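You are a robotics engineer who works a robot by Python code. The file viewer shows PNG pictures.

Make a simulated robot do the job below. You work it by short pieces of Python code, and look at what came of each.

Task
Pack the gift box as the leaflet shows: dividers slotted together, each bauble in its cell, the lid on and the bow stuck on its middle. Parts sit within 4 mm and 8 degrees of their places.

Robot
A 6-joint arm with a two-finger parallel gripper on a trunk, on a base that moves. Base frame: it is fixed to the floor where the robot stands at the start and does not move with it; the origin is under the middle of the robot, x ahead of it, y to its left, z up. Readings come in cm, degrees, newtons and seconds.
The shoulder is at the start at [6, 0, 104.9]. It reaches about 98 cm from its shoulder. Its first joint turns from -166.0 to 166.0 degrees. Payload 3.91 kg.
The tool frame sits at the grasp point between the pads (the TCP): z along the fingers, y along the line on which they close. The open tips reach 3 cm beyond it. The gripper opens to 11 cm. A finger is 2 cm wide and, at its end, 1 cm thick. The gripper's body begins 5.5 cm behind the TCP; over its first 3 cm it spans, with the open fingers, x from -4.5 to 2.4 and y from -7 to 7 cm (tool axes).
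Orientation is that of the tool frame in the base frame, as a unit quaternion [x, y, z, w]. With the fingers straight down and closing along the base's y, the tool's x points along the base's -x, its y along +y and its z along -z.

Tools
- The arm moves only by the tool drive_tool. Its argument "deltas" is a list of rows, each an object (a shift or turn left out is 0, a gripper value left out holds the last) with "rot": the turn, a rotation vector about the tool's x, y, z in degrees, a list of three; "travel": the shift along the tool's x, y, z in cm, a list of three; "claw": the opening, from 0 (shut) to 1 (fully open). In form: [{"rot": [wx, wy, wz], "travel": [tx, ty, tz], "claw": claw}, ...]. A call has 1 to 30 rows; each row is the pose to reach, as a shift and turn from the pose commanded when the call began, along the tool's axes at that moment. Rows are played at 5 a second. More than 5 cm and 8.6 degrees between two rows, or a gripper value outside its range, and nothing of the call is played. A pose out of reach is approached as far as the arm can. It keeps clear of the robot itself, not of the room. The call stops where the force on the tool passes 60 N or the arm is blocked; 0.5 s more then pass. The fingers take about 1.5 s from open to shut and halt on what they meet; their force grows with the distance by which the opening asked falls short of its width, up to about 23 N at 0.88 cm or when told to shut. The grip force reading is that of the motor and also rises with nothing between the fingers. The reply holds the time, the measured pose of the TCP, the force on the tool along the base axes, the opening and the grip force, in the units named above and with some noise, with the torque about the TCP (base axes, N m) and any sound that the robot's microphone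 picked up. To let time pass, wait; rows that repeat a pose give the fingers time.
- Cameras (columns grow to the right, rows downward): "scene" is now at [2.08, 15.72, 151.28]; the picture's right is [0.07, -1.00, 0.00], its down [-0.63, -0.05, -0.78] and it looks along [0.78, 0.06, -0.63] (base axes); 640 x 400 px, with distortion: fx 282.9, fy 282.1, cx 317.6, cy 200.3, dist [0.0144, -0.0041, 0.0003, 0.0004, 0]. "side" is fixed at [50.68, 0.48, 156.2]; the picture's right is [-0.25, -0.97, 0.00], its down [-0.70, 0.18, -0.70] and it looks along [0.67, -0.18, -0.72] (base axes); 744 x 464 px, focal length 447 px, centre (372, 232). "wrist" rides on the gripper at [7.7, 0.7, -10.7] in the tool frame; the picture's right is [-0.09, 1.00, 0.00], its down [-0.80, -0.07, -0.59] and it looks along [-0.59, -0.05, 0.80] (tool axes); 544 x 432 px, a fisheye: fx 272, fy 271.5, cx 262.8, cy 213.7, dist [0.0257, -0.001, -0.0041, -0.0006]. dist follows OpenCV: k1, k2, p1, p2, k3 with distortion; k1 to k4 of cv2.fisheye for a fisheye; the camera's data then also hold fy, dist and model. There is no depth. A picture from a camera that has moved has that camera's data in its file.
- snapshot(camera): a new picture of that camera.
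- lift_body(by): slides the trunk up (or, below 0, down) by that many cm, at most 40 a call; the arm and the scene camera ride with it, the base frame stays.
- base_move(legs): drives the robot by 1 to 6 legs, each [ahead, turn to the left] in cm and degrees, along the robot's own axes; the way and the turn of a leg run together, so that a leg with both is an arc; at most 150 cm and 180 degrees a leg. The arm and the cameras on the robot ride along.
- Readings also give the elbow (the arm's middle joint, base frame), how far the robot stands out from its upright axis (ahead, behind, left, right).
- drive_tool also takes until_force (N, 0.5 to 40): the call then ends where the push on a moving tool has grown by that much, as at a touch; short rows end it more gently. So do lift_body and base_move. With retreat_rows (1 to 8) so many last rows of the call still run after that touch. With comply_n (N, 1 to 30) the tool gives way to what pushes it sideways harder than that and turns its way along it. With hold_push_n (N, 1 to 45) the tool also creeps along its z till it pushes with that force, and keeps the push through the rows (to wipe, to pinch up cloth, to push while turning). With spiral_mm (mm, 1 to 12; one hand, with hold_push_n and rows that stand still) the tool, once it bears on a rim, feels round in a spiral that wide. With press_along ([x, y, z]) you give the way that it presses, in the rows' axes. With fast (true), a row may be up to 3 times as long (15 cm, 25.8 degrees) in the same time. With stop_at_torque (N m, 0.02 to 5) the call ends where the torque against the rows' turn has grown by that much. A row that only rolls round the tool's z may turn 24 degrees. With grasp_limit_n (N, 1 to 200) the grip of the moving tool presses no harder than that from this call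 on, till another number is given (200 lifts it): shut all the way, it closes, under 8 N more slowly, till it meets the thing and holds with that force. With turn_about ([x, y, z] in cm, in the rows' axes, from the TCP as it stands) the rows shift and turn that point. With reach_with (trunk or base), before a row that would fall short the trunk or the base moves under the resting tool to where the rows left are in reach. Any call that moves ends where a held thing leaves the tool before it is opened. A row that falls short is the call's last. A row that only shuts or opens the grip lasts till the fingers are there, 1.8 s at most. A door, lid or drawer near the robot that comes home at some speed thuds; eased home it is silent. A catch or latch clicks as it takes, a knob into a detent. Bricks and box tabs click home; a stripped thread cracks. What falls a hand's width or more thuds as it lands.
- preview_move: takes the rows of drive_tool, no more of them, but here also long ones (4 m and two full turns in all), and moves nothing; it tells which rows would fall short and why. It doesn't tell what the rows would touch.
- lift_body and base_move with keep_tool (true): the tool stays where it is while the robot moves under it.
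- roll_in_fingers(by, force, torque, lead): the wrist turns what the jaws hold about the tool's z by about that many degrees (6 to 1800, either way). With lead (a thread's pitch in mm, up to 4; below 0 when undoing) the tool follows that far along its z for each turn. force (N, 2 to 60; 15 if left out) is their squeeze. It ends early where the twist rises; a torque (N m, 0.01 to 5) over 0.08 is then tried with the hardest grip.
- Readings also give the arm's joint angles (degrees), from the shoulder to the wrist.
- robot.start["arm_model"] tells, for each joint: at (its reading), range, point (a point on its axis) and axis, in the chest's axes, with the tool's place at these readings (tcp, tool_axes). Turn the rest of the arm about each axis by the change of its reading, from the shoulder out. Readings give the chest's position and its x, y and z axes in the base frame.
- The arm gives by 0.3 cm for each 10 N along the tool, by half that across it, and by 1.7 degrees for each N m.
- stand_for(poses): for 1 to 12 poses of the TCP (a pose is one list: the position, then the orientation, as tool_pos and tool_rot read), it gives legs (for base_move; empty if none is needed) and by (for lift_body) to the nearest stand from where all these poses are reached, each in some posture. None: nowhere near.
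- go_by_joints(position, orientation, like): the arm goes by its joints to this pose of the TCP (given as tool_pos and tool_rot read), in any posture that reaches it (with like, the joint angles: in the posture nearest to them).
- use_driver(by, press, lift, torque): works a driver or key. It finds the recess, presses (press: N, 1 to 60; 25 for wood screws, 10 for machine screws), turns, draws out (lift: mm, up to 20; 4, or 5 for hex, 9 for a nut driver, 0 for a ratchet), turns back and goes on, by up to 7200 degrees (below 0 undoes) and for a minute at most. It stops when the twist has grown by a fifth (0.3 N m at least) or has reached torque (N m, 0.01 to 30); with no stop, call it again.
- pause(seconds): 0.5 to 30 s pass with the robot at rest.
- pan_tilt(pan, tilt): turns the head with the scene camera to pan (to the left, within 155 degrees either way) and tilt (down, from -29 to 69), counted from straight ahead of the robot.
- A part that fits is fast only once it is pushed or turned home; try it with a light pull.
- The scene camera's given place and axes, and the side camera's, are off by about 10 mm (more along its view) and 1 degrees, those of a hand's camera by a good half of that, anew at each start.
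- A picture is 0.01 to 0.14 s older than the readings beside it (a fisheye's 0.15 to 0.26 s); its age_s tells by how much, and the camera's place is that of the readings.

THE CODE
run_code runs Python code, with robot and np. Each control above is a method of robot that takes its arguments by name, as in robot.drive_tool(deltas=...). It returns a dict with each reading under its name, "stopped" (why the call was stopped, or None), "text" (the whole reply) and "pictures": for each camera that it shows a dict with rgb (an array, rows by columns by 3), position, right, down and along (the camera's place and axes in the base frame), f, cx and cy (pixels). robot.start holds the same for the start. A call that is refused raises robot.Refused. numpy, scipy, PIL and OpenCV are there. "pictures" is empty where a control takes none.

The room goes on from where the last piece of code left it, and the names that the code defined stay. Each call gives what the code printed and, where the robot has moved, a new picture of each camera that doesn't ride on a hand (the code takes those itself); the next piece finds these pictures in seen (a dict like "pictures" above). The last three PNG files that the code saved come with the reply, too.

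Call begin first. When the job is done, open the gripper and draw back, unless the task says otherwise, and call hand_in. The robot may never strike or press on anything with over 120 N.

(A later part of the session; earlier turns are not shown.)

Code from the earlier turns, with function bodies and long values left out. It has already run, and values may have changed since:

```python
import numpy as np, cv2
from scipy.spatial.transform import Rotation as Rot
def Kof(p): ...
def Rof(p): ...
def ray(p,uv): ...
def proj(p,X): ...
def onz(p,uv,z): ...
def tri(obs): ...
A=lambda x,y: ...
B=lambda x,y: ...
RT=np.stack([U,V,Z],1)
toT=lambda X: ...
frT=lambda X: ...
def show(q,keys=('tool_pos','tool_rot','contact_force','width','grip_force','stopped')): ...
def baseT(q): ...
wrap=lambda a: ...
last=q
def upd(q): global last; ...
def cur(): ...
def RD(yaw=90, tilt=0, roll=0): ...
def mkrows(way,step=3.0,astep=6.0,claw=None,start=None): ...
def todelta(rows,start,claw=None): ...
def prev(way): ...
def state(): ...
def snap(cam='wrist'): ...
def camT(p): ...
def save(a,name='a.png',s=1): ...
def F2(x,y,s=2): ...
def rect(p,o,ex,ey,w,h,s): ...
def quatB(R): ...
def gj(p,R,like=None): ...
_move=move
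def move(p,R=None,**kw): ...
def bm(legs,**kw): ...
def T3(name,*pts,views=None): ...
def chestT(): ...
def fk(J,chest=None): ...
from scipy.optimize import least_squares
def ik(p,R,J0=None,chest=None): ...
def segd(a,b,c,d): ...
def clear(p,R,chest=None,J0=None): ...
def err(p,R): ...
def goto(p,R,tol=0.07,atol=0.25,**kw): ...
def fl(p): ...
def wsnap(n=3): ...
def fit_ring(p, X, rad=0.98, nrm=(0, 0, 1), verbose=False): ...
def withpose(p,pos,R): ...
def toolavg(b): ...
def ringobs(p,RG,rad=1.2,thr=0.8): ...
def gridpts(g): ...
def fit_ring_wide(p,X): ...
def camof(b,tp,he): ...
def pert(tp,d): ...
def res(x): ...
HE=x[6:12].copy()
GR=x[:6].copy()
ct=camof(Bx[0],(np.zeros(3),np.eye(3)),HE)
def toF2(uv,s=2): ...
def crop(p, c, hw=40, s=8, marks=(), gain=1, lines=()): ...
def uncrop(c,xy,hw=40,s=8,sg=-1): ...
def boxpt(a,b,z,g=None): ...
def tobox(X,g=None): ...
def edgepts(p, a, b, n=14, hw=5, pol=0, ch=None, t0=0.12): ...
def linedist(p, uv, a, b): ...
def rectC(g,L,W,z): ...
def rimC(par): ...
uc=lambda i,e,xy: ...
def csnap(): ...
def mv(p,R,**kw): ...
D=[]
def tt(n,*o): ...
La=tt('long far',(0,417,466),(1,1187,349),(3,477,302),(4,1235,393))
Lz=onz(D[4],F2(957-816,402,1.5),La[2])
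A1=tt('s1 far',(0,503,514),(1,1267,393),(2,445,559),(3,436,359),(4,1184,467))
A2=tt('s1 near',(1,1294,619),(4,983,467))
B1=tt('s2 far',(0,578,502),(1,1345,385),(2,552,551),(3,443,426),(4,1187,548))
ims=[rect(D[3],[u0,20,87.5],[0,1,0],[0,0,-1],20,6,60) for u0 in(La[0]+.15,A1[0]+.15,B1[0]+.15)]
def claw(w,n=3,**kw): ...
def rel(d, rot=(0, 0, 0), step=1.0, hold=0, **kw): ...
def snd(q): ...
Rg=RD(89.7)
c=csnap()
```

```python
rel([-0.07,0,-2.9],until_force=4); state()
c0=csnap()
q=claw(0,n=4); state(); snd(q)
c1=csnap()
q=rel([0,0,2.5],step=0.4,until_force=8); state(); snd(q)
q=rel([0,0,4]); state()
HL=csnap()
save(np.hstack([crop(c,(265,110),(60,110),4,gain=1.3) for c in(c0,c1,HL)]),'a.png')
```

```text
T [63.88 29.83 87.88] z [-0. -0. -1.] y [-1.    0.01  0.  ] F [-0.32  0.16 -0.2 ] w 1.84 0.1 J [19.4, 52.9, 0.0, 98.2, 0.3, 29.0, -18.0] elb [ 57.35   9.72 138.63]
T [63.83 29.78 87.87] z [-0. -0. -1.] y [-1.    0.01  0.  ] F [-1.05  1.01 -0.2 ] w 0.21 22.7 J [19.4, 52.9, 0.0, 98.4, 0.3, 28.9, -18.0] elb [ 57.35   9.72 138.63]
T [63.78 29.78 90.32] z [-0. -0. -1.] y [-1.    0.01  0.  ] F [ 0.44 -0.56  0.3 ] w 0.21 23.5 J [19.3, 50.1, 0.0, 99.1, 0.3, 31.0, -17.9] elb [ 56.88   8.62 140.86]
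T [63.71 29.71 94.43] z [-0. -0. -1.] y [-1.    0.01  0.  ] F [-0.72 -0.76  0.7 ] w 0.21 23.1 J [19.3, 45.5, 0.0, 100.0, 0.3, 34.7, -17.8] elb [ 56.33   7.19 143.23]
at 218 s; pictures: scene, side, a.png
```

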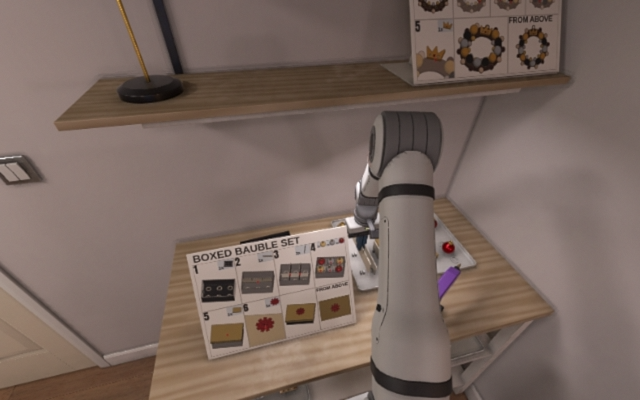

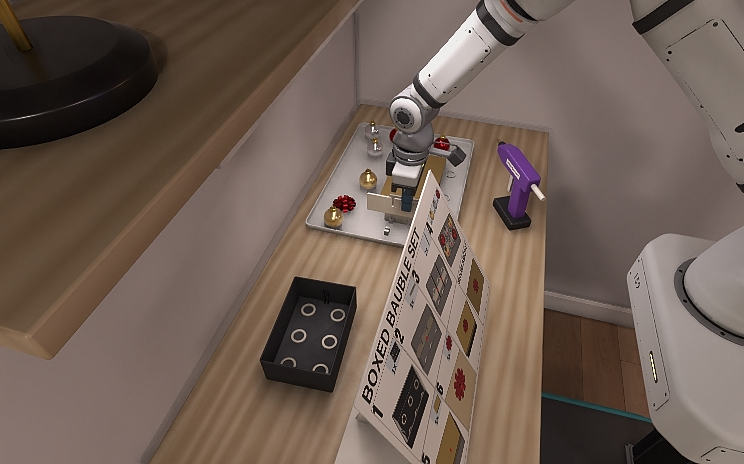

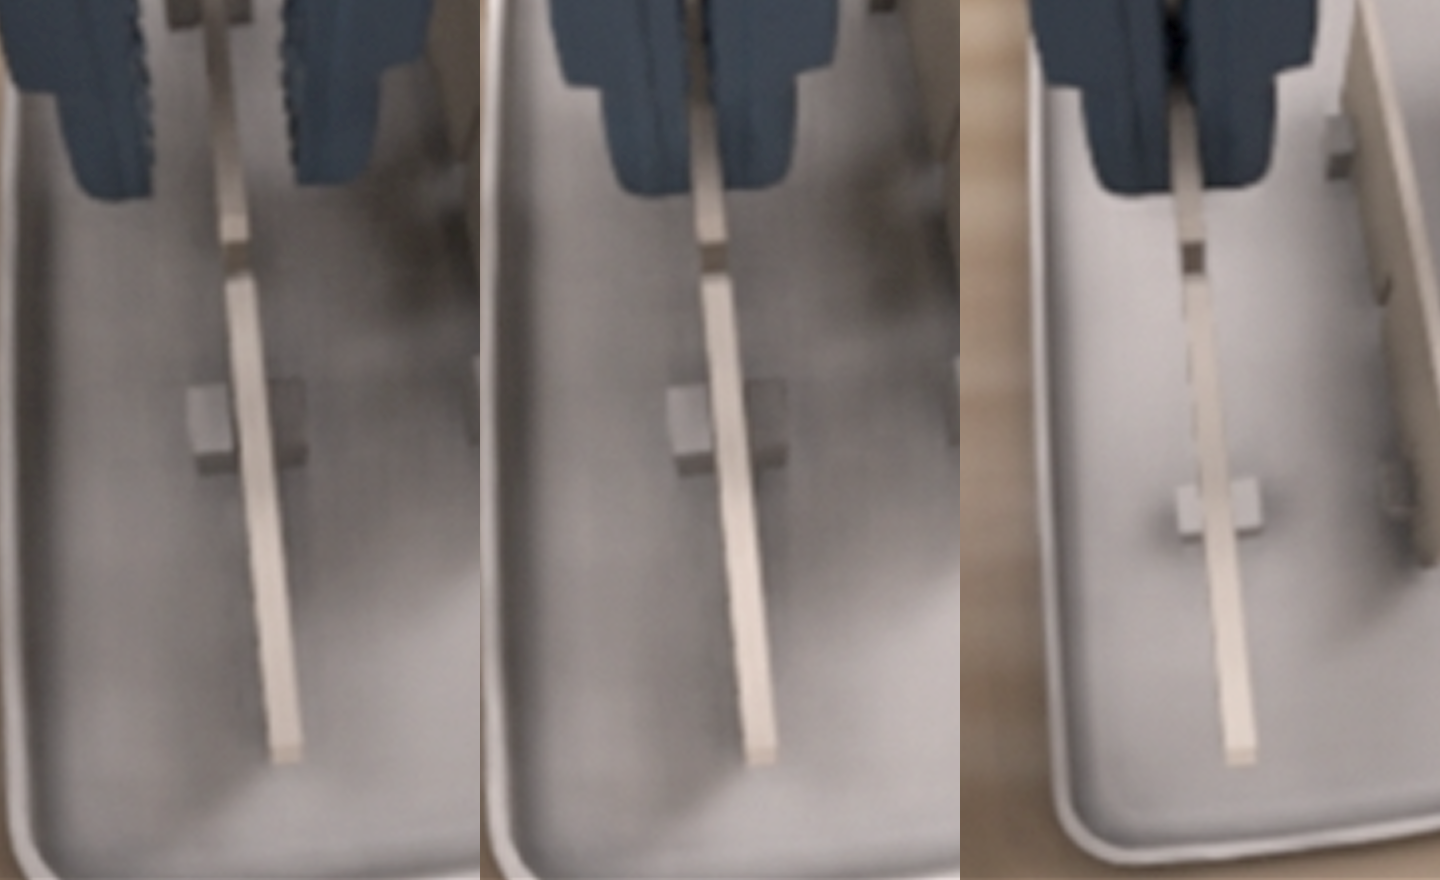

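```python
def intool(c):
    t=withpose(c,ct['position'],Rof(ct)); return t
h=intool(HL)
for n,xy in [('end',(280,765)),('chamfer',(280,747)),('slot a',(232,243)),('slot b',(234,277))]:
    print(n,onz(h,uncrop((265,110),xy,(60,110),4),1.23))
def locbox(c,verbose=True,RGp=None):
    # pose of the tool relative to the box, from the rings; box assumed level. Returns the box grid as seen from c's pose
    G=gridpts(GR); o=[]
    for k,X in enumerate(G):
        uv=proj(c,X)
        if not(10<uv[0]<534 and 12<uv[1]<270): continue
        Y,sc=fit_ring(c,X,1.2)
        if sc<0.8: Y,sc=fit_ring_wide(c,X)
        if Y is not None and sc>0.8: o.append((k,proj(c,Y),sc))
    def f(d):
        g=GR.copy();g[:4]+=d;uv=proj(c,gridpts(g))
        return np.r_[np.concatenate([(uv[k]-u)/0.15 for k,u,_ in o]),d[2]/0.06,d[3]/5]
    s=least_squares(f,np.zeros(4));g=GR.copy();g[:4]+=s.x
    tb=tobox(c['tool'][0],g); tb[2]-=s.x[2]
    Rc=c['tool'][1]; yaw=np.degrees(np.arctan2(Rc[1,1],Rc[0,1]))-90-g[3]
    if verbose: print('rings',[k for k,_,_ in o],'box shift',s.x,'rms',round(np.sqrt(np.mean(s.fun**2))*.15,2),'tool in box',tb,'yaw',round(wrap(yaw),2),'z axis',(Rc[:,2]*57.3)[:2])
    return g,tb,wrap(yaw)
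RL=RD(180+GR[3])
mv([64,41,98],RD(90),via=[([64,31,98],RD(90))]); mv([56,41,98],RL); mv(boxpt(0,0,95),RL,via=[(boxpt(0,0,98),RL)]); state()
c=csnap(); locbox(c); save(fl(c),'a.png',2)
```

```text
end [ 8.47 -0.    1.23]
chamfer [ 8.28 -0.02  1.23]
slot a [ 2.63 -0.    1.23]
slot b [3.06 0.01 1.23]
T [34.08 40.17 95.22] z [ 0. -0. -1.] y [ 0.07 -1.    0.  ] F [-0.51 -0.52  0.  ] w 0.21 23.0 J [-10.2, 54.0, 0.0, 79.5, -0.1, 46.6, -82.3] elb [ 39.7   11.48 138.56]
rings [1, 2, 4, 5] box shift [-0.02 -0.02 -0.01 -0.  ] rms 0.03 tool in box [ 0.2   0.02 95.1 ] yaw 179.84 z axis [ 0.12 -0.06]
at 228 s; pictures: scene, side, a.png
```

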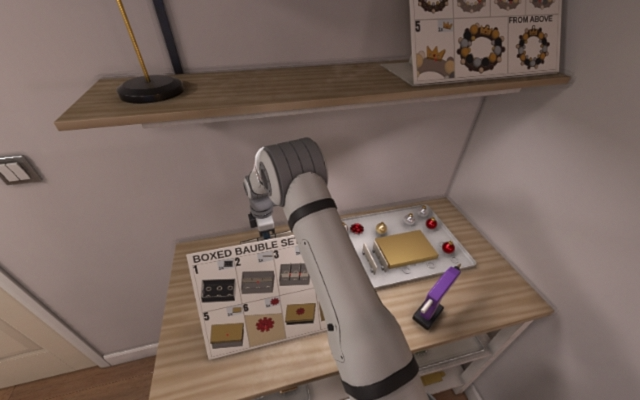

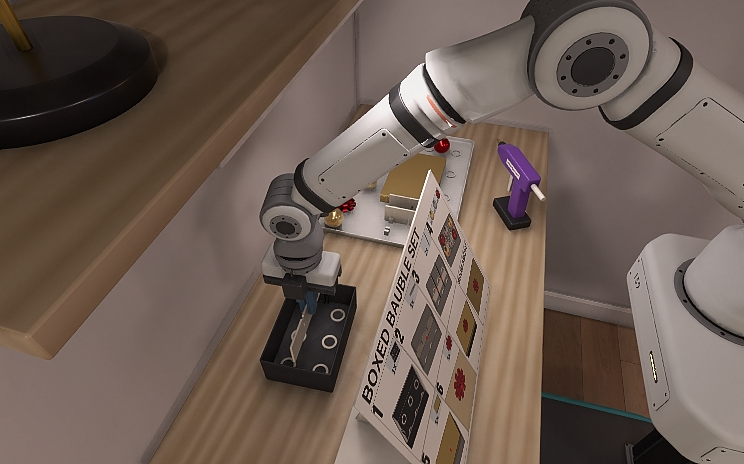

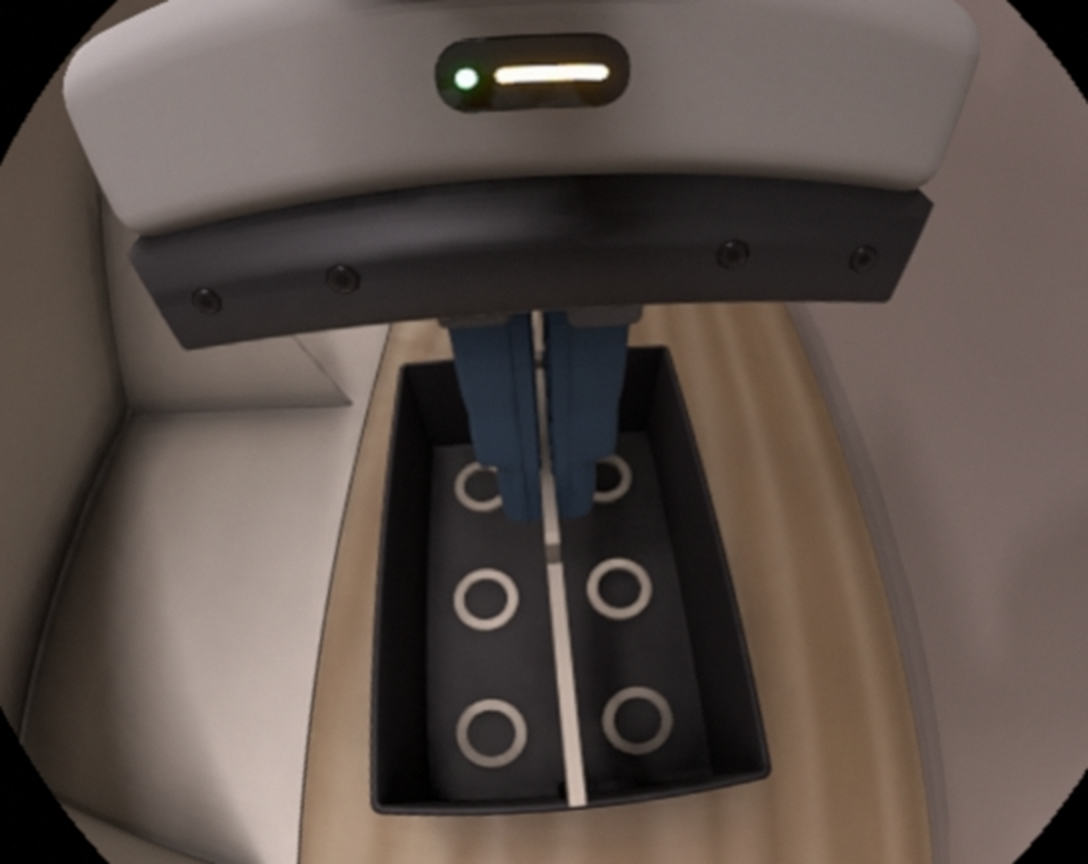

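```python
def servo(a,b,z,yaw,tol=0.05,n=4,**kw):
    for i in range(n+1):
        c=csnap(); g,tb,yw=locbox(c,False)
        d=np.array([a,b,z])-tb; dy=wrap(yaw-yw); zax=c['tool'][1][:,2]
        tilt=np.degrees(np.cross(zax,[0,0,-1]))
        if (np.hypot(*d[:2])<tol and abs(d[2])<0.3 and abs(dy)<0.2) or i==n: break
        Rg_=Rot.from_euler('z',g[3],degrees=True).as_matrix()
        q=rel(Rg_@d,rot=tilt*(np.linalg.norm(tilt)>0.25)+[0,0,dy],**kw)
        if q['stopped']: break
    locbox(c); return c
c=servo(0.09,0,94.2,180)
q=rel([0,0,-2.3],step=0.4,until_force=2.5); state()
c=servo(0.09,0,91.9,180,until_force=2.5)
save(crop(c,(265,110),(110,110),4,gain=1.8),'a.png')
```

```text
rings [1, 2, 4, 5] box shift [-0.02 -0.06  0.04 -0.08] rms 0.06 tool in box [ 0.06  0.04 94.25] yaw 179.85 z axis [ 0.12 -0.12]
T [34.07 40.07 92.01] z [ 0. -0. -1.] y [ 0.07 -1.    0.  ] F [ 0.21  1.04 -0.6 ] w 0.21 23.0 J [-10.2, 57.1, 0.0, 78.9, -0.2, 44.1, -82.4] elb [ 39.34  12.23 136.48]
rings [1, 2, 4, 5] box shift [ 0.04  0.03  0.02 -0.03] rms 0.06 tool in box [ 0.07 -0.   91.91] yaw 179.84 z axis [ 0.14 -0.1 ]
at 234 s; pictures: scene, side, a.png
```

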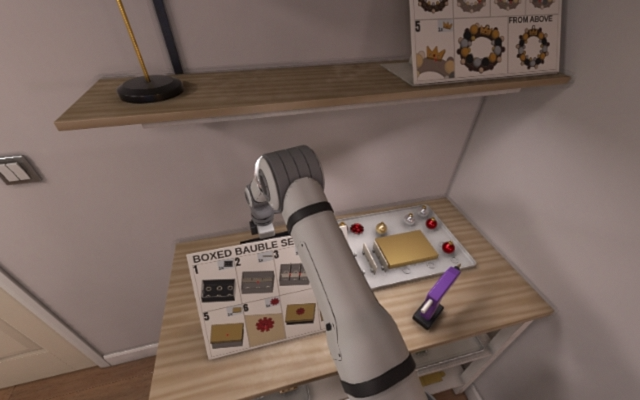

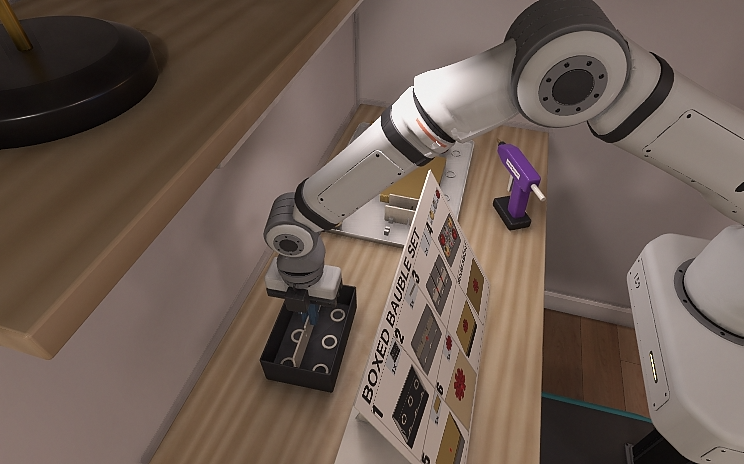

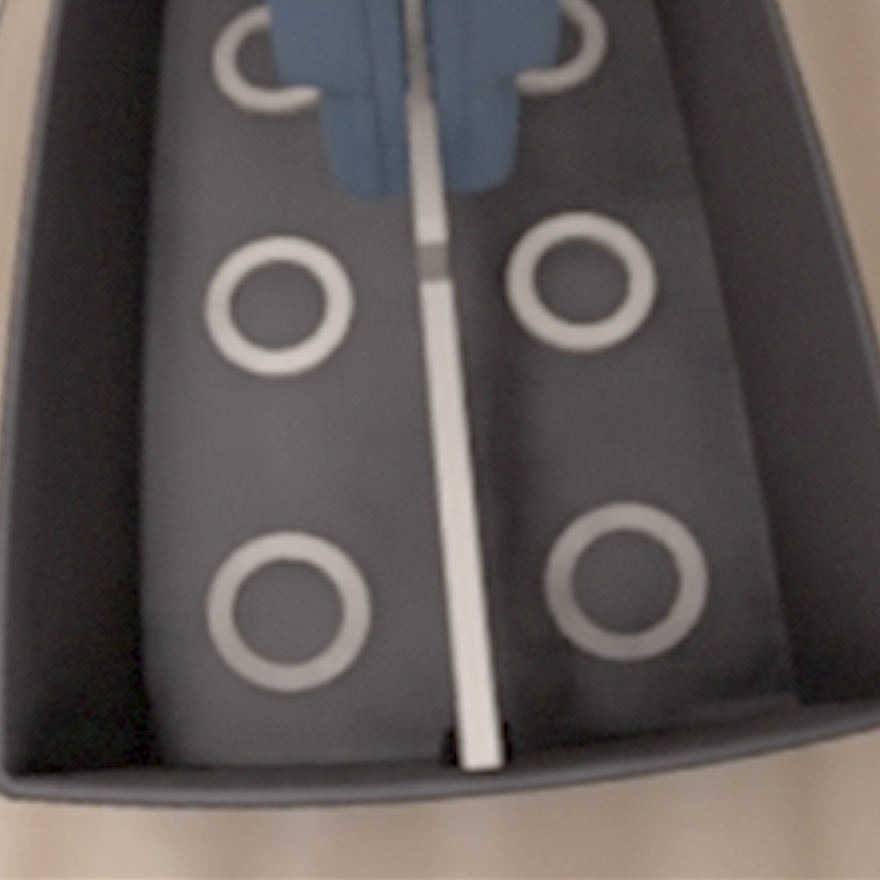

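```python
q=rel([0,0,-1.6],step=0.2,until_force=3); state(); snd(q)
c=csnap(); locbox(c); ims=[crop(c,(265,110),(110,110),3,gain=1.8)]
if not q['stopped']:
    q=rel([0,0,-3.0],step=0.2,until_force=3.5); state(); snd(q)
    c=csnap(); locbox(c); ims.append(crop(c,(265,110),(110,110),3,gain=1.8)); print(last['text'])
save(np.hstack(ims),'a.png')
```

```text
T [33.78 40.03 90.36] z [ 0. -0. -1.] y [ 0.06 -1.    0.  ] F [ 0.11  0.41 -0.2 ] w 0.21 23.2 J [-10.4, 58.6, 0.0, 78.6, -0.2, 42.8, -82.2] elb [ 39.5   12.82 135.7 ]
rings [1, 2, 4, 5] box shift [-0.14 -0.08  0.04 -0.08] rms 0.07 tool in box [ 0.04  0.02 90.34] yaw 179.83 z axis [ 0.06 -0.09]
STOP stopped in row 15: the force on the tool changed by as much as was asked; the commanded pose now lies on the row's line, as far along as the tool got
T [33.86 39.95 88.03] z [ 0. -0. -1.] y [ 0.06 -1.    0.  ] F [-0.5   0.06  0.5 ] w 0.21 23.2 J [-10.3, 61.3, 0.0, 77.7, -0.2, 41.1, -82.2] elb [ 39.13  13.47 134.07]
rings [1, 2, 4, 5] box shift [-0.07 -0.11  0.11 -0.  ] rms 0.14 tool in box [ 0.08  0.02 87.81] yaw 179.74 z axis [ 0.09 -0.05]
clock: 240.8
tool_pos: [94.9, -0.13, 88.03]
tool_rot: [0.974, -0.228, 0.0, 0.001]
contact_force: [0.2, -0.3, 1.4]
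mean force: [-0.32, 0.01, 0.99]
ft_torque: [-0.01, 0.0, -0.01]
width: 0.21
grip_force: 22.5
joint angles: [-10.3, 61.3, 0.0, 77.7, -0.2, 41.1, -82.2]
elbow: [86.22, -25.7, 134.07]
trunk travel left (down, up): [-60.4, 0.6]
robot x, y, heading: [71.68, -65.72, 61.2]
stands out: [74.7, 26.0, 26.3, 26.3]
chest position: [71.47, -65.87, 117.92]
chest axes: [[0.4837, 0.8752, -0.0002], [-0.8752, 0.4837, 0.0], [0.0001, 0.0002, 1.0]]
head pan, tilt: [-14.9, 40.0]
stops so far: 1
at 241 s; pictures: scene, side, a.png
```

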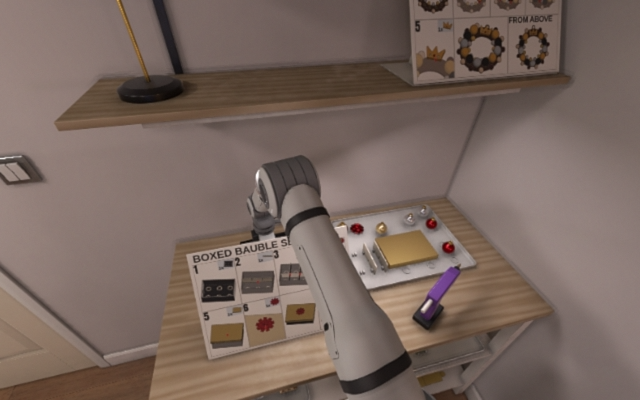

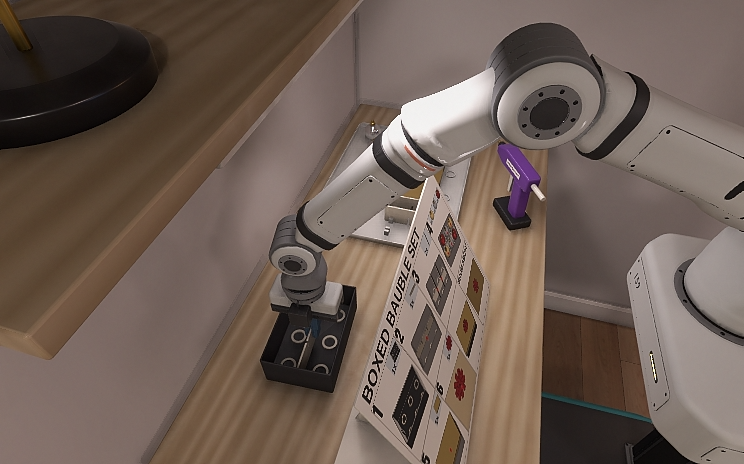

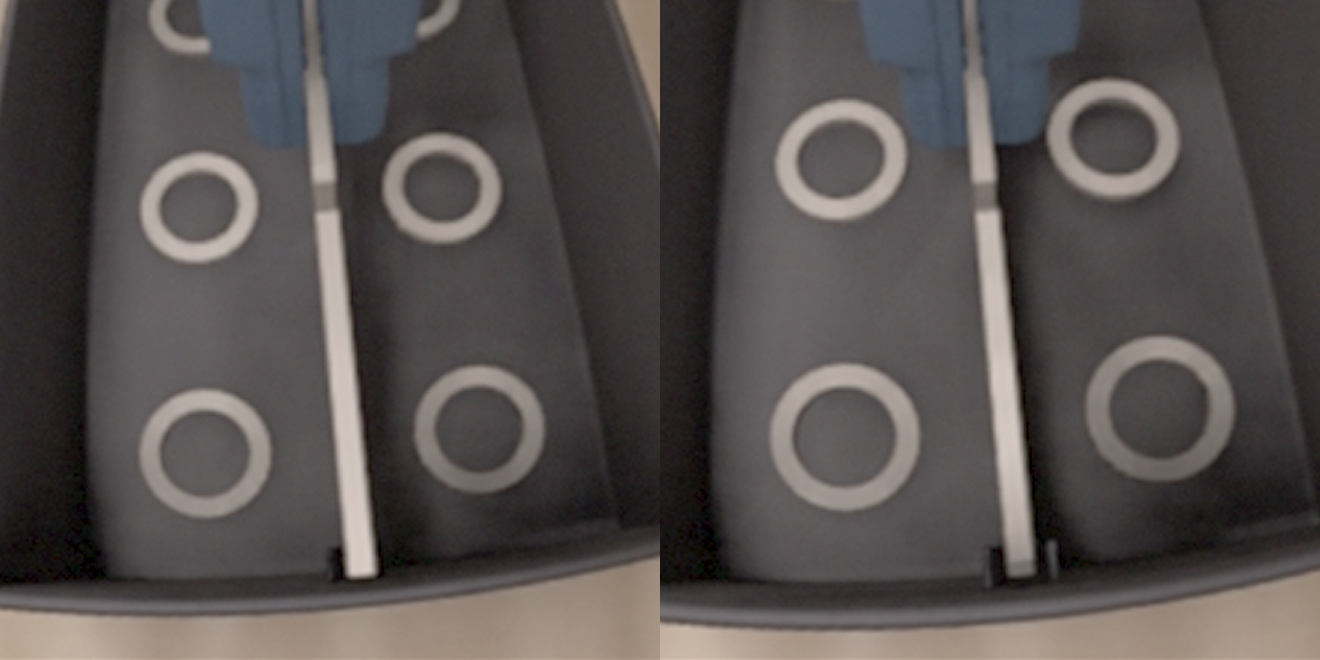

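```python
def mf():
    q=upd(robot.pause(seconds=1.0)); return np.array(q['mean force'])@RT
q=rel([0,0,-0.25],step=0.08,hold=3); snd(q); print(mf()); c=csnap(); locbox(c)
q=rel([0,0,0.22],step=0.1); print(mf())
q=claw(1.6); snd(q)
rel([0,0,7],step=1.5); state()
c=csnap(); locbox(c); DL=[c]
save(fl(c),'a.png',2)
mv(boxpt(0,5,96),RD(90+GR[3])); c=csnap(); locbox(c); DL.append(c); save(crop(c,(265,120),(150,110),4,gain=1.6),'b.png')
```

```text
[ 0.22 -0.83  4.84]
rings [1, 2, 4, 5] box shift [-0.06 -0.08  0.11  0.01] rms 0.13 tool in box [ 0.08  0.06 87.81] yaw 179.73 z axis [0.13 0.05]
[ 0.08 -0.38  0.89]
T [33.71 40.25 94.91] z [ 0. -0. -1.] y [ 0.07 -1.    0.  ] F [ 0.77  0.67 -0.4 ] w 1.61 0.0 J [-10.4, 54.3, 0.0, 79.3, -0.2, 46.5, -82.6] elb [ 39.42  11.26 138.25]
rings [1, 2, 4, 5] box shift [-0.14 -0.03  0.04  0.04] rms 0.05 tool in box [-0.02  0.06 94.89] yaw -179.76 z axis [ 0.16 -0.08]
rings [0, 1, 2, 3, 4, 5] box shift [-0.   -0.06  0.09  0.17] rms 0.08 tool in box [-0.05  5.02 95.96] yaw 89.95 z axis [-0.26  0.07]
at 254 s; pictures: scene, side, a.png, b.png
```

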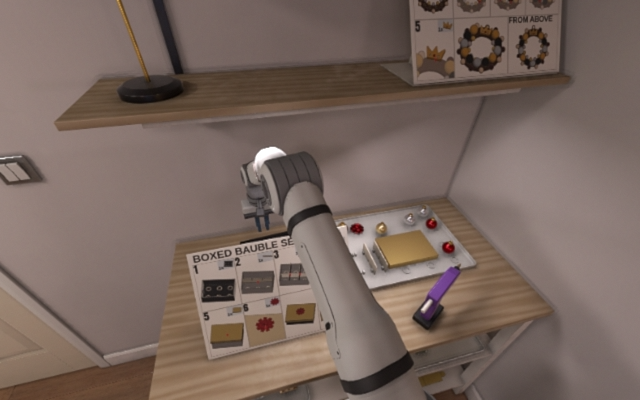

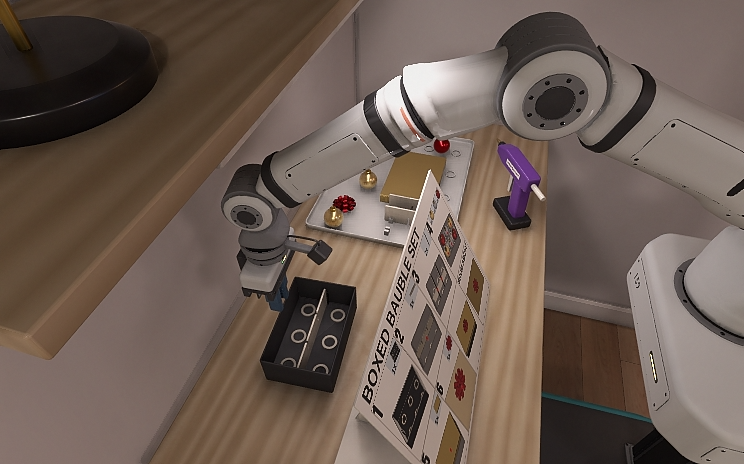

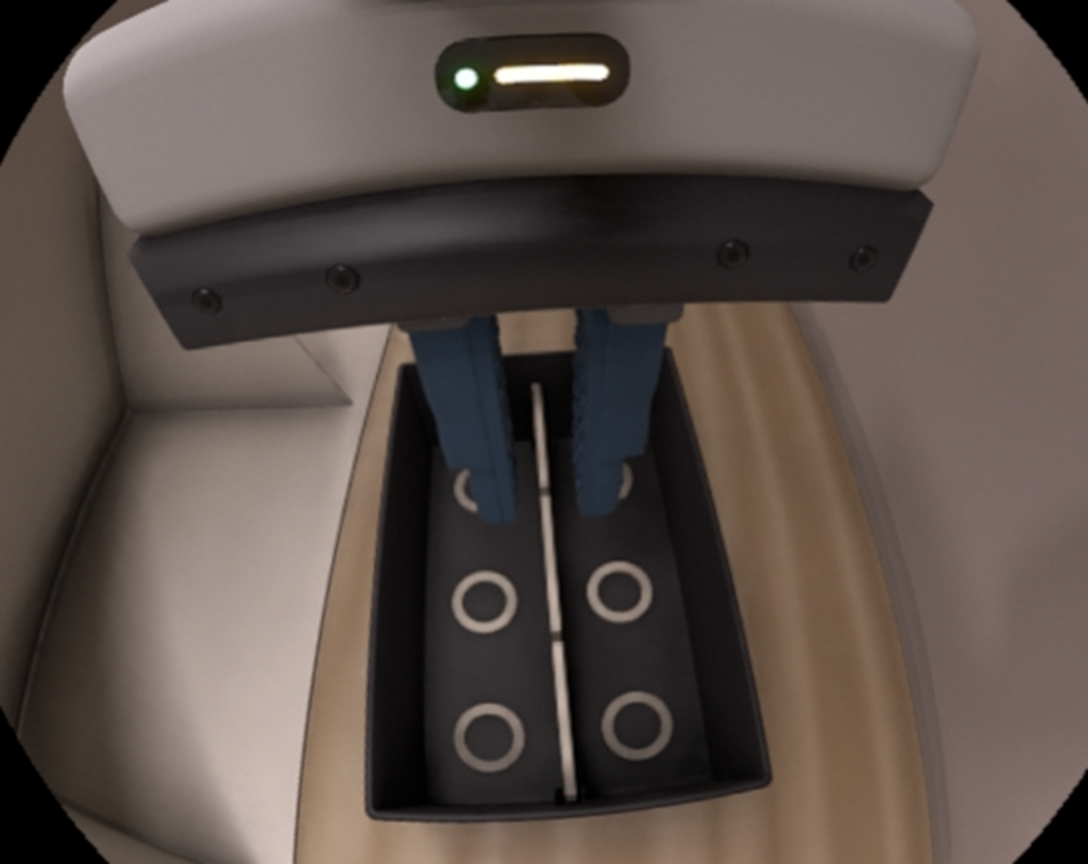

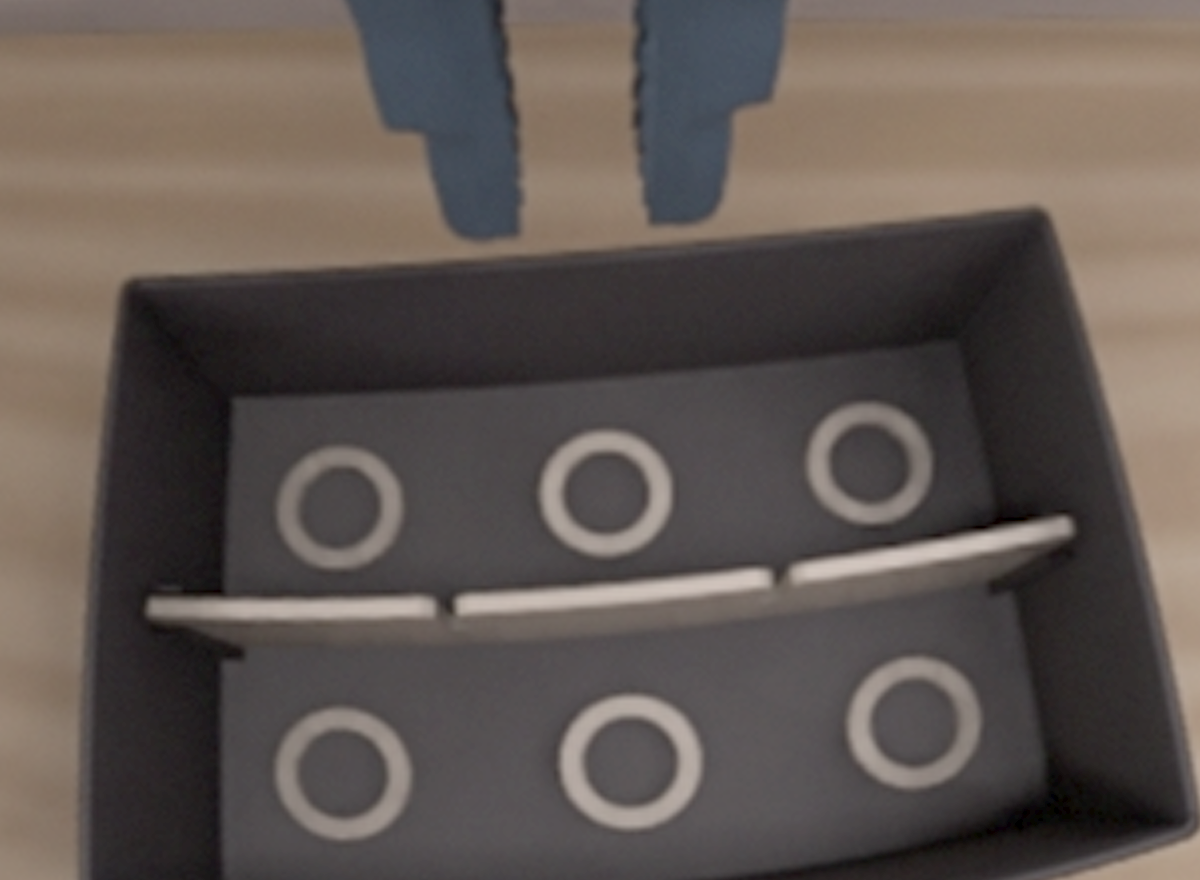

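```python
def boxcam(c):
    # camera pose corrected so that the box stands at GR
    g,_,_=locbox(c,False); Rz=Rot.from_euler('z',GR[3]-g[3],degrees=True).as_matrix()
    return withpose(c,Rz@(c['position']-g[:3])+GR[:3],Rz@Rof(c))
b0,b1=boxcam(DL[0]),boxcam(DL[1]); u1=lambda xy:uncrop((265,120),xy,(150,110),4)
for n,p0,p1 in [('end-',(536,384),(147,605)),('slot-',(544,492),(445,605)),('slot+',(557,637),(780,576)),('end+',(571,799),(1074,525))]:
    X,e=tri([(b0,F2(*p0)),(b1,u1(p1))]);print(n,tobox(X),e)
mv([40,43,99],RD(90)); mv([67.9,36,97],RD(90),via=[([66,42,99],RD(90))]); claw(1.8)
Rg=RD(89.7); mv([67.88,29.89,91],Rg,via=[([67.9,31,94],Rg)]); state()
c=csnap(); print(c['tool'][0]); 
save(crop(c,(265,100),(90,100),5,gain=1.3,lines=[(A1,A2)]),'a.png')
```

```text
end- [-8.55  0.   86.78] [0.1, 0.1]
slot- [-3.03  0.02 86.5 ] [0.3, 0.4]
slot+ [ 2.91  0.06 86.5 ] [0.0, 0.0]
end+ [ 8.53  0.05 86.72] [0.2, 0.1]
T [67.93 29.97 90.93] z [-0.  0. -1.] y [-1.    0.01  0.  ] F [-0.28  0.88  0.1 ] w 1.8 0.0 J [23.3, 50.7, 0.0, 96.0, 0.3, 33.2, -22.0] elb [ 59.53   8.35 140.36]
[67.92 29.95 90.98]
at 262 s; pictures: scene, side, a.png
```

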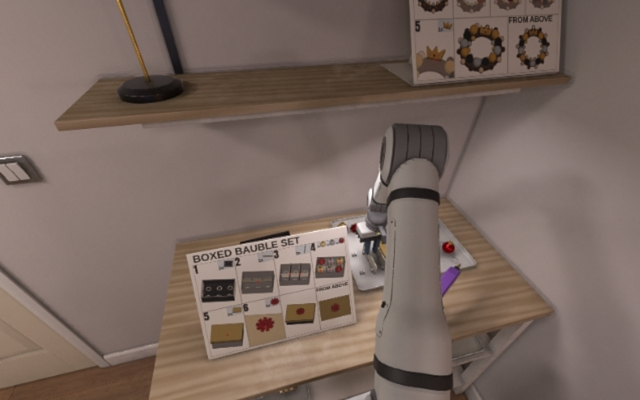

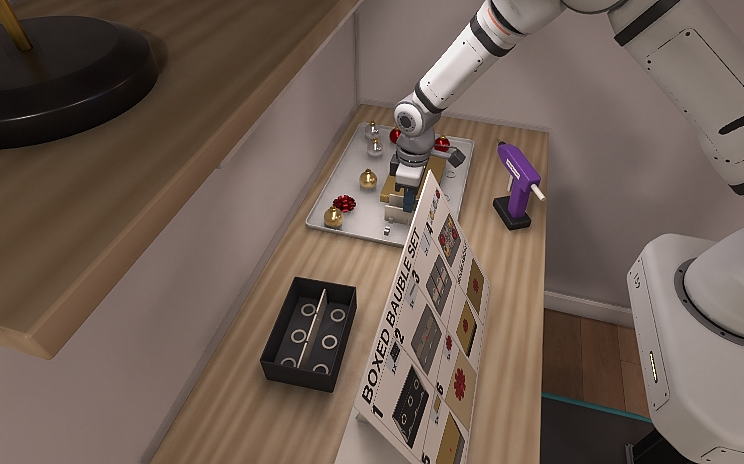

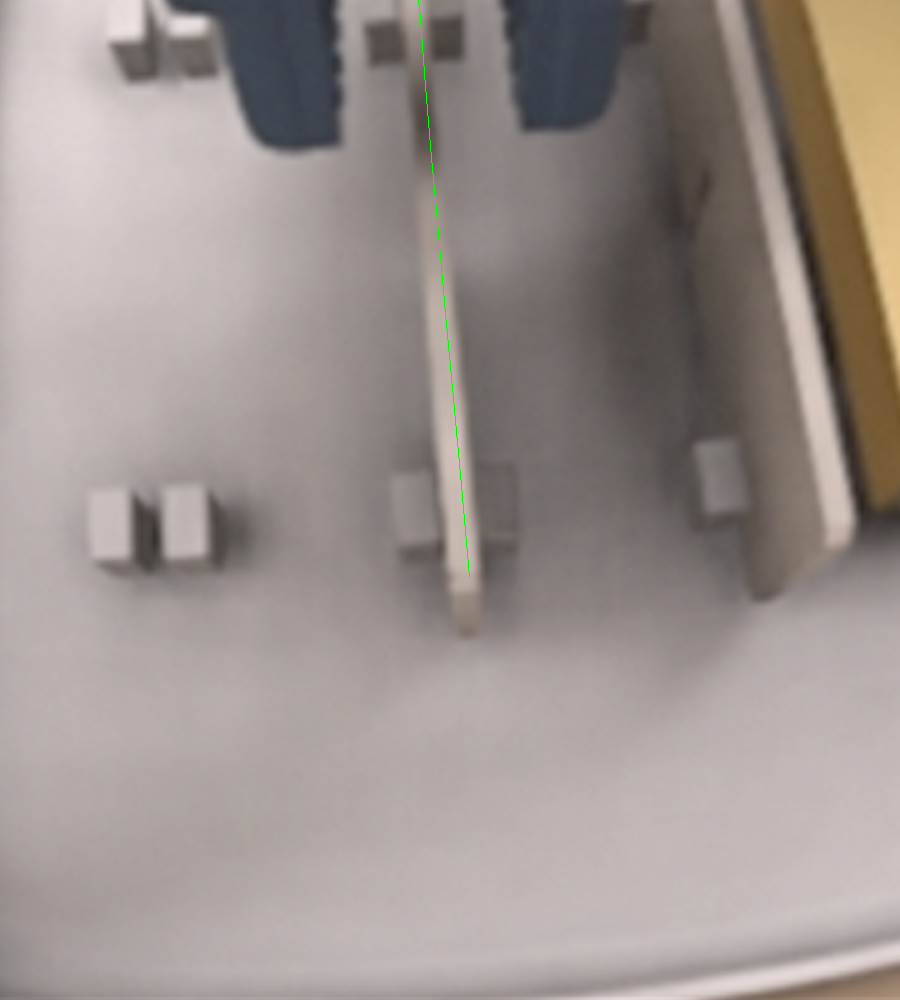

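```python
rel([-0.07,1.75,0]); rel([0,0,-3.0],until_force=4); state()
c0=csnap(); print(c0['tool'][0])
q=claw(0,n=4); state(); snd(q)
c1=csnap(); print(c1['tool'][0])
q=rel([0,0,2.5],step=0.4,until_force=8); snd(q)
q=rel([0,0,5]); state()
HS=csnap()
save(np.hstack([crop(c,(265,110),(60,110),4,gain=1.3) for c in(c0,c1,HS)]),'a.png')
mv([66,42,98],RD(90)); mv(boxpt(-2.98,1.8,95),RD(90+GR[3]),via=[(boxpt(0,1.8,98),RD(90+GR[3]))]); state()
c=csnap(); locbox(c); save(crop(c,(265,120),(150,110),4,gain=1.6),'b.png')
```

```text
T [67.79 31.56 87.98] z [-0.  0. -1.] y [-1.    0.01  0.  ] F [ 0.32 -0.16 -0.3 ] w 1.8 0.1 J [22.6, 55.5, 0.0, 91.8, 0.3, 32.6, -21.3] elb [ 59.49   9.83 137.26]
[67.81 31.6  87.96]
T [67.78 31.59 87.98] z [-0.  0. -1.] y [-1.    0.01  0.  ] F [-0.35  0.61  0.5 ] w 0.21 23.3 J [22.6, 55.5, 0.0, 91.8, 0.2, 32.6, -21.3] elb [ 59.16  10.14 137.79]
[67.8  31.62 87.93]
T [67.75 31.74 95.48] z [-0.  0. -1.] y [-1.    0.01  0.  ] F [-0.68  0.18  0.5 ] w 0.21 23.2 J [22.5, 47.5, 0.0, 93.2, 0.2, 39.2, -21.2] elb [ 57.76   7.15 142.05]
T [30.64 41.65 95.14] z [-0.  0. -1.] y [-1.   -0.07  0.  ] F [ 0.68 -0.18  0.6 ] w 0.21 23.0 J [-12.8, 56.6, 0.0, 73.7, 0.1, 49.5, 9.8] elb [ 37.87  12.12 136.88]
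rings [3, 4, 5] box shift [-0.03 -0.14 -0.05  0.19] rms 0.05 tool in box [-3.06  1.73 95.13] yaw 89.94 z axis [-0.06  0.04]
at 276 s; pictures: scene, side, a.png, b.png
```

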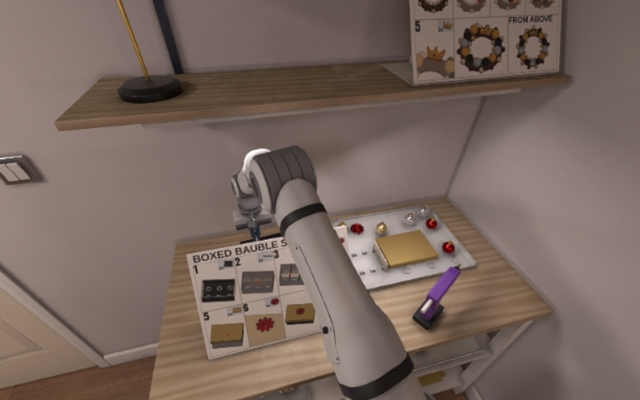

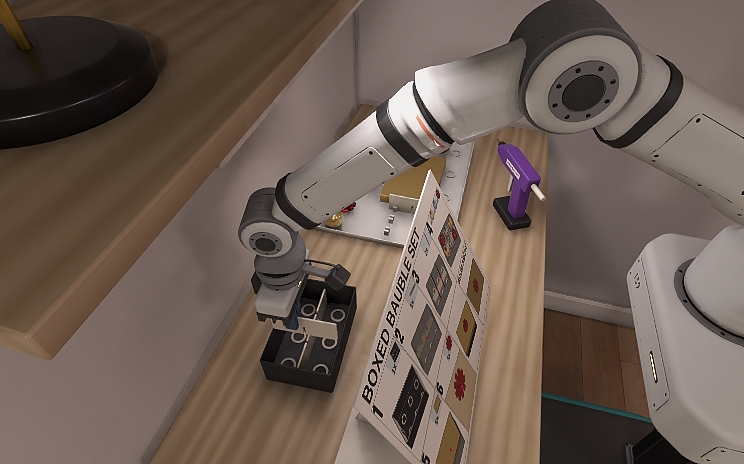

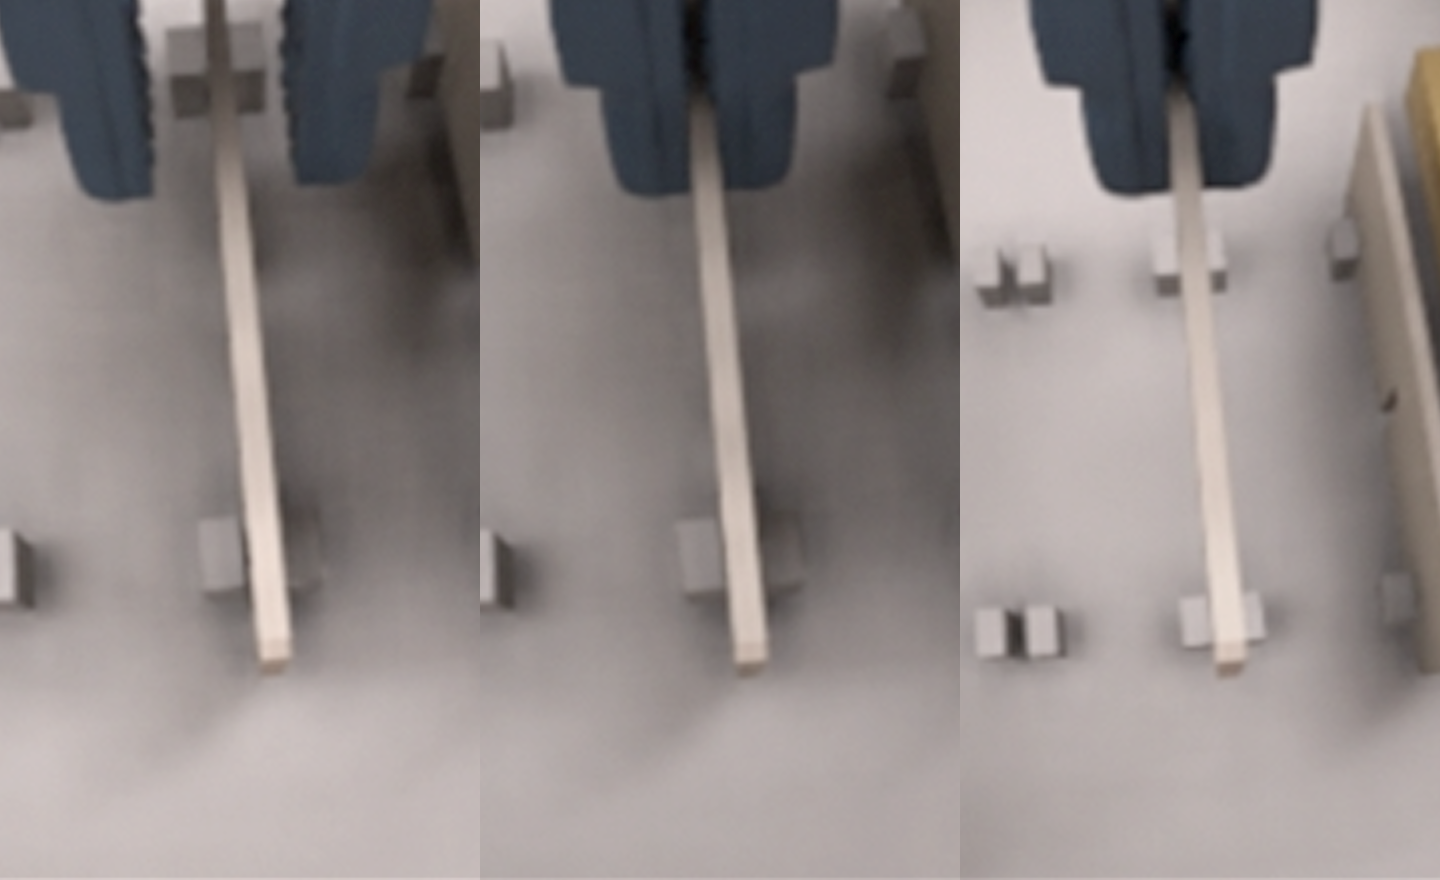

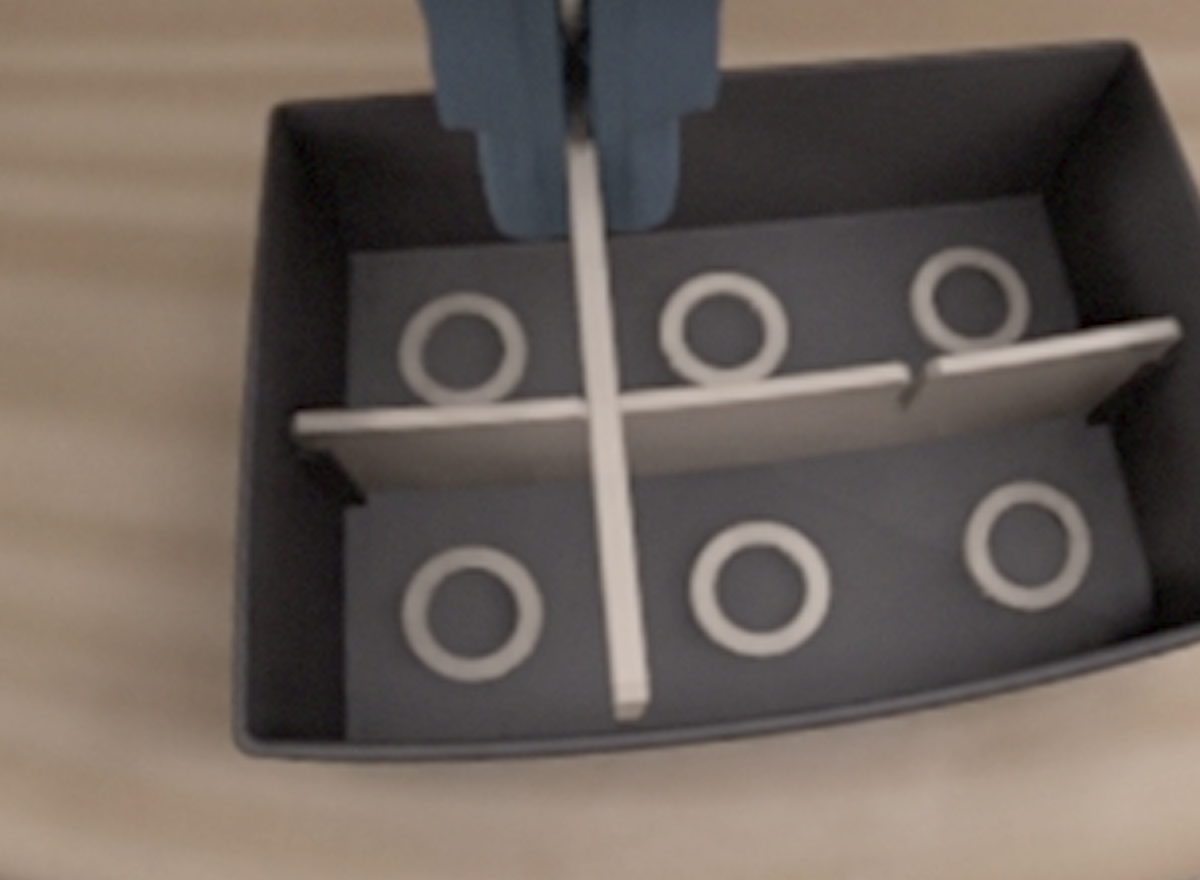

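```python
h=intool(HS)
e1=onz(h,uncrop((265,110),(269,659),(60,110),4),1.3+0.18);e2=onz(h,uncrop((265,110),(269,676),(60,110),4),5.5-0.15);print(e1,e2)
off=(e1[0]+e2[0])/2-5.58;print(off)
c=servo(-2.99,off+0.03,94.3,90)
q=rel([0,0,-1.8],step=0.4,until_force=2.5)
c=servo(-2.99,off+0.03,92.55,90,until_force=2.5)
save(crop(c,(265,120),(150,110),4,gain=1.6),'a.png')
```

```text
[7.35 0.   1.48] [ 7.37 -0.04  5.35]
1.7775989234803982
rings [3, 4, 5] box shift [-0.09  0.03 -0.04  0.15] rms 0.04 tool in box [-3.02  1.78 94.31] yaw 89.96 z axis [-0.16  0.14]
rings [3, 4, 5] box shift [-0.1  -0.05  0.01  0.05] rms 0.01 tool in box [-2.98  1.78 92.51] yaw 90.02 z axis [-0.14  0.05]
at 284 s; pictures: scene, side, a.png
```

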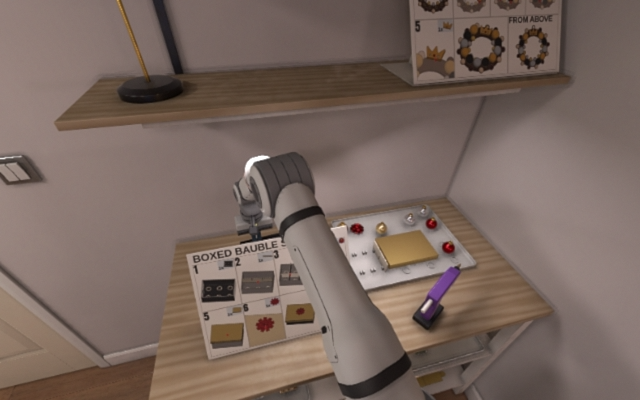

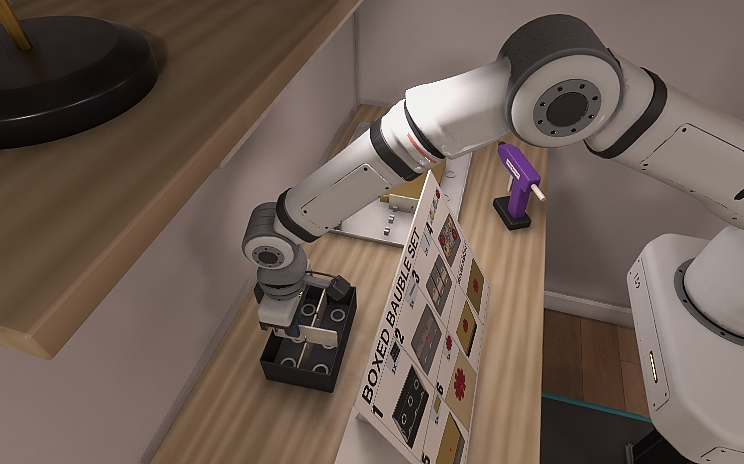

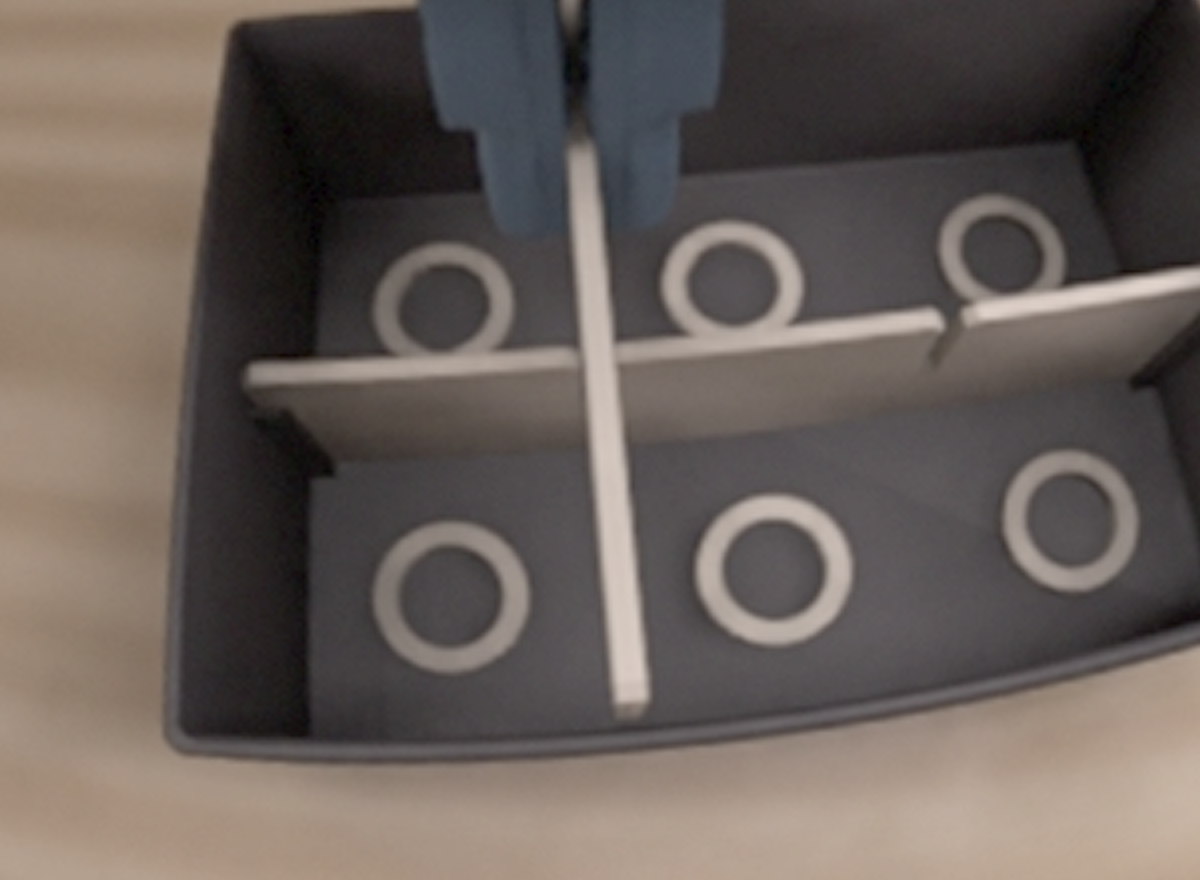

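```python
ims=[]
for dz in(1.3,1.7,2.0):
    q=rel([0,0,-dz],step=0.2,until_force=3); snd(q); print(mf())
    c=csnap(); locbox(c); ims.append(crop(c,(265,120),(75,110),3,gain=1.6))
    if q['stopped']: break
save(np.hstack(ims),'a.png')
```

```text
[ 0.19 -0.27 -0.06]
rings [3, 4, 5] box shift [-0.07  0.03 -0.    0.08] rms 0.01 tool in box [-3.05  1.71 91.3 ] yaw 89.99 z axis [-0.09  0.08]
[ 0.05  0.15 -0.07]
rings [3, 4, 5] box shift [-0.06 -0.02  0.06  0.05] rms 0.08 tool in box [-2.94  1.81 89.66] yaw 90.02 z axis [-0.1   0.06]
STOP stopped in row 10: the force on the tool changed by as much as was asked; the commanded pose now lies on the row's line, as far along as the tool got
[ 0.02 -0.6   0.36]
rings [3, 4, 5] box shift [-0.1   0.07  0.06  0.04] rms 0.14 tool in box [-2.92  1.86 87.76] yaw 90.03 z axis [-0.14  0.06]
at 295 s; pictures: scene, side, a.png
```

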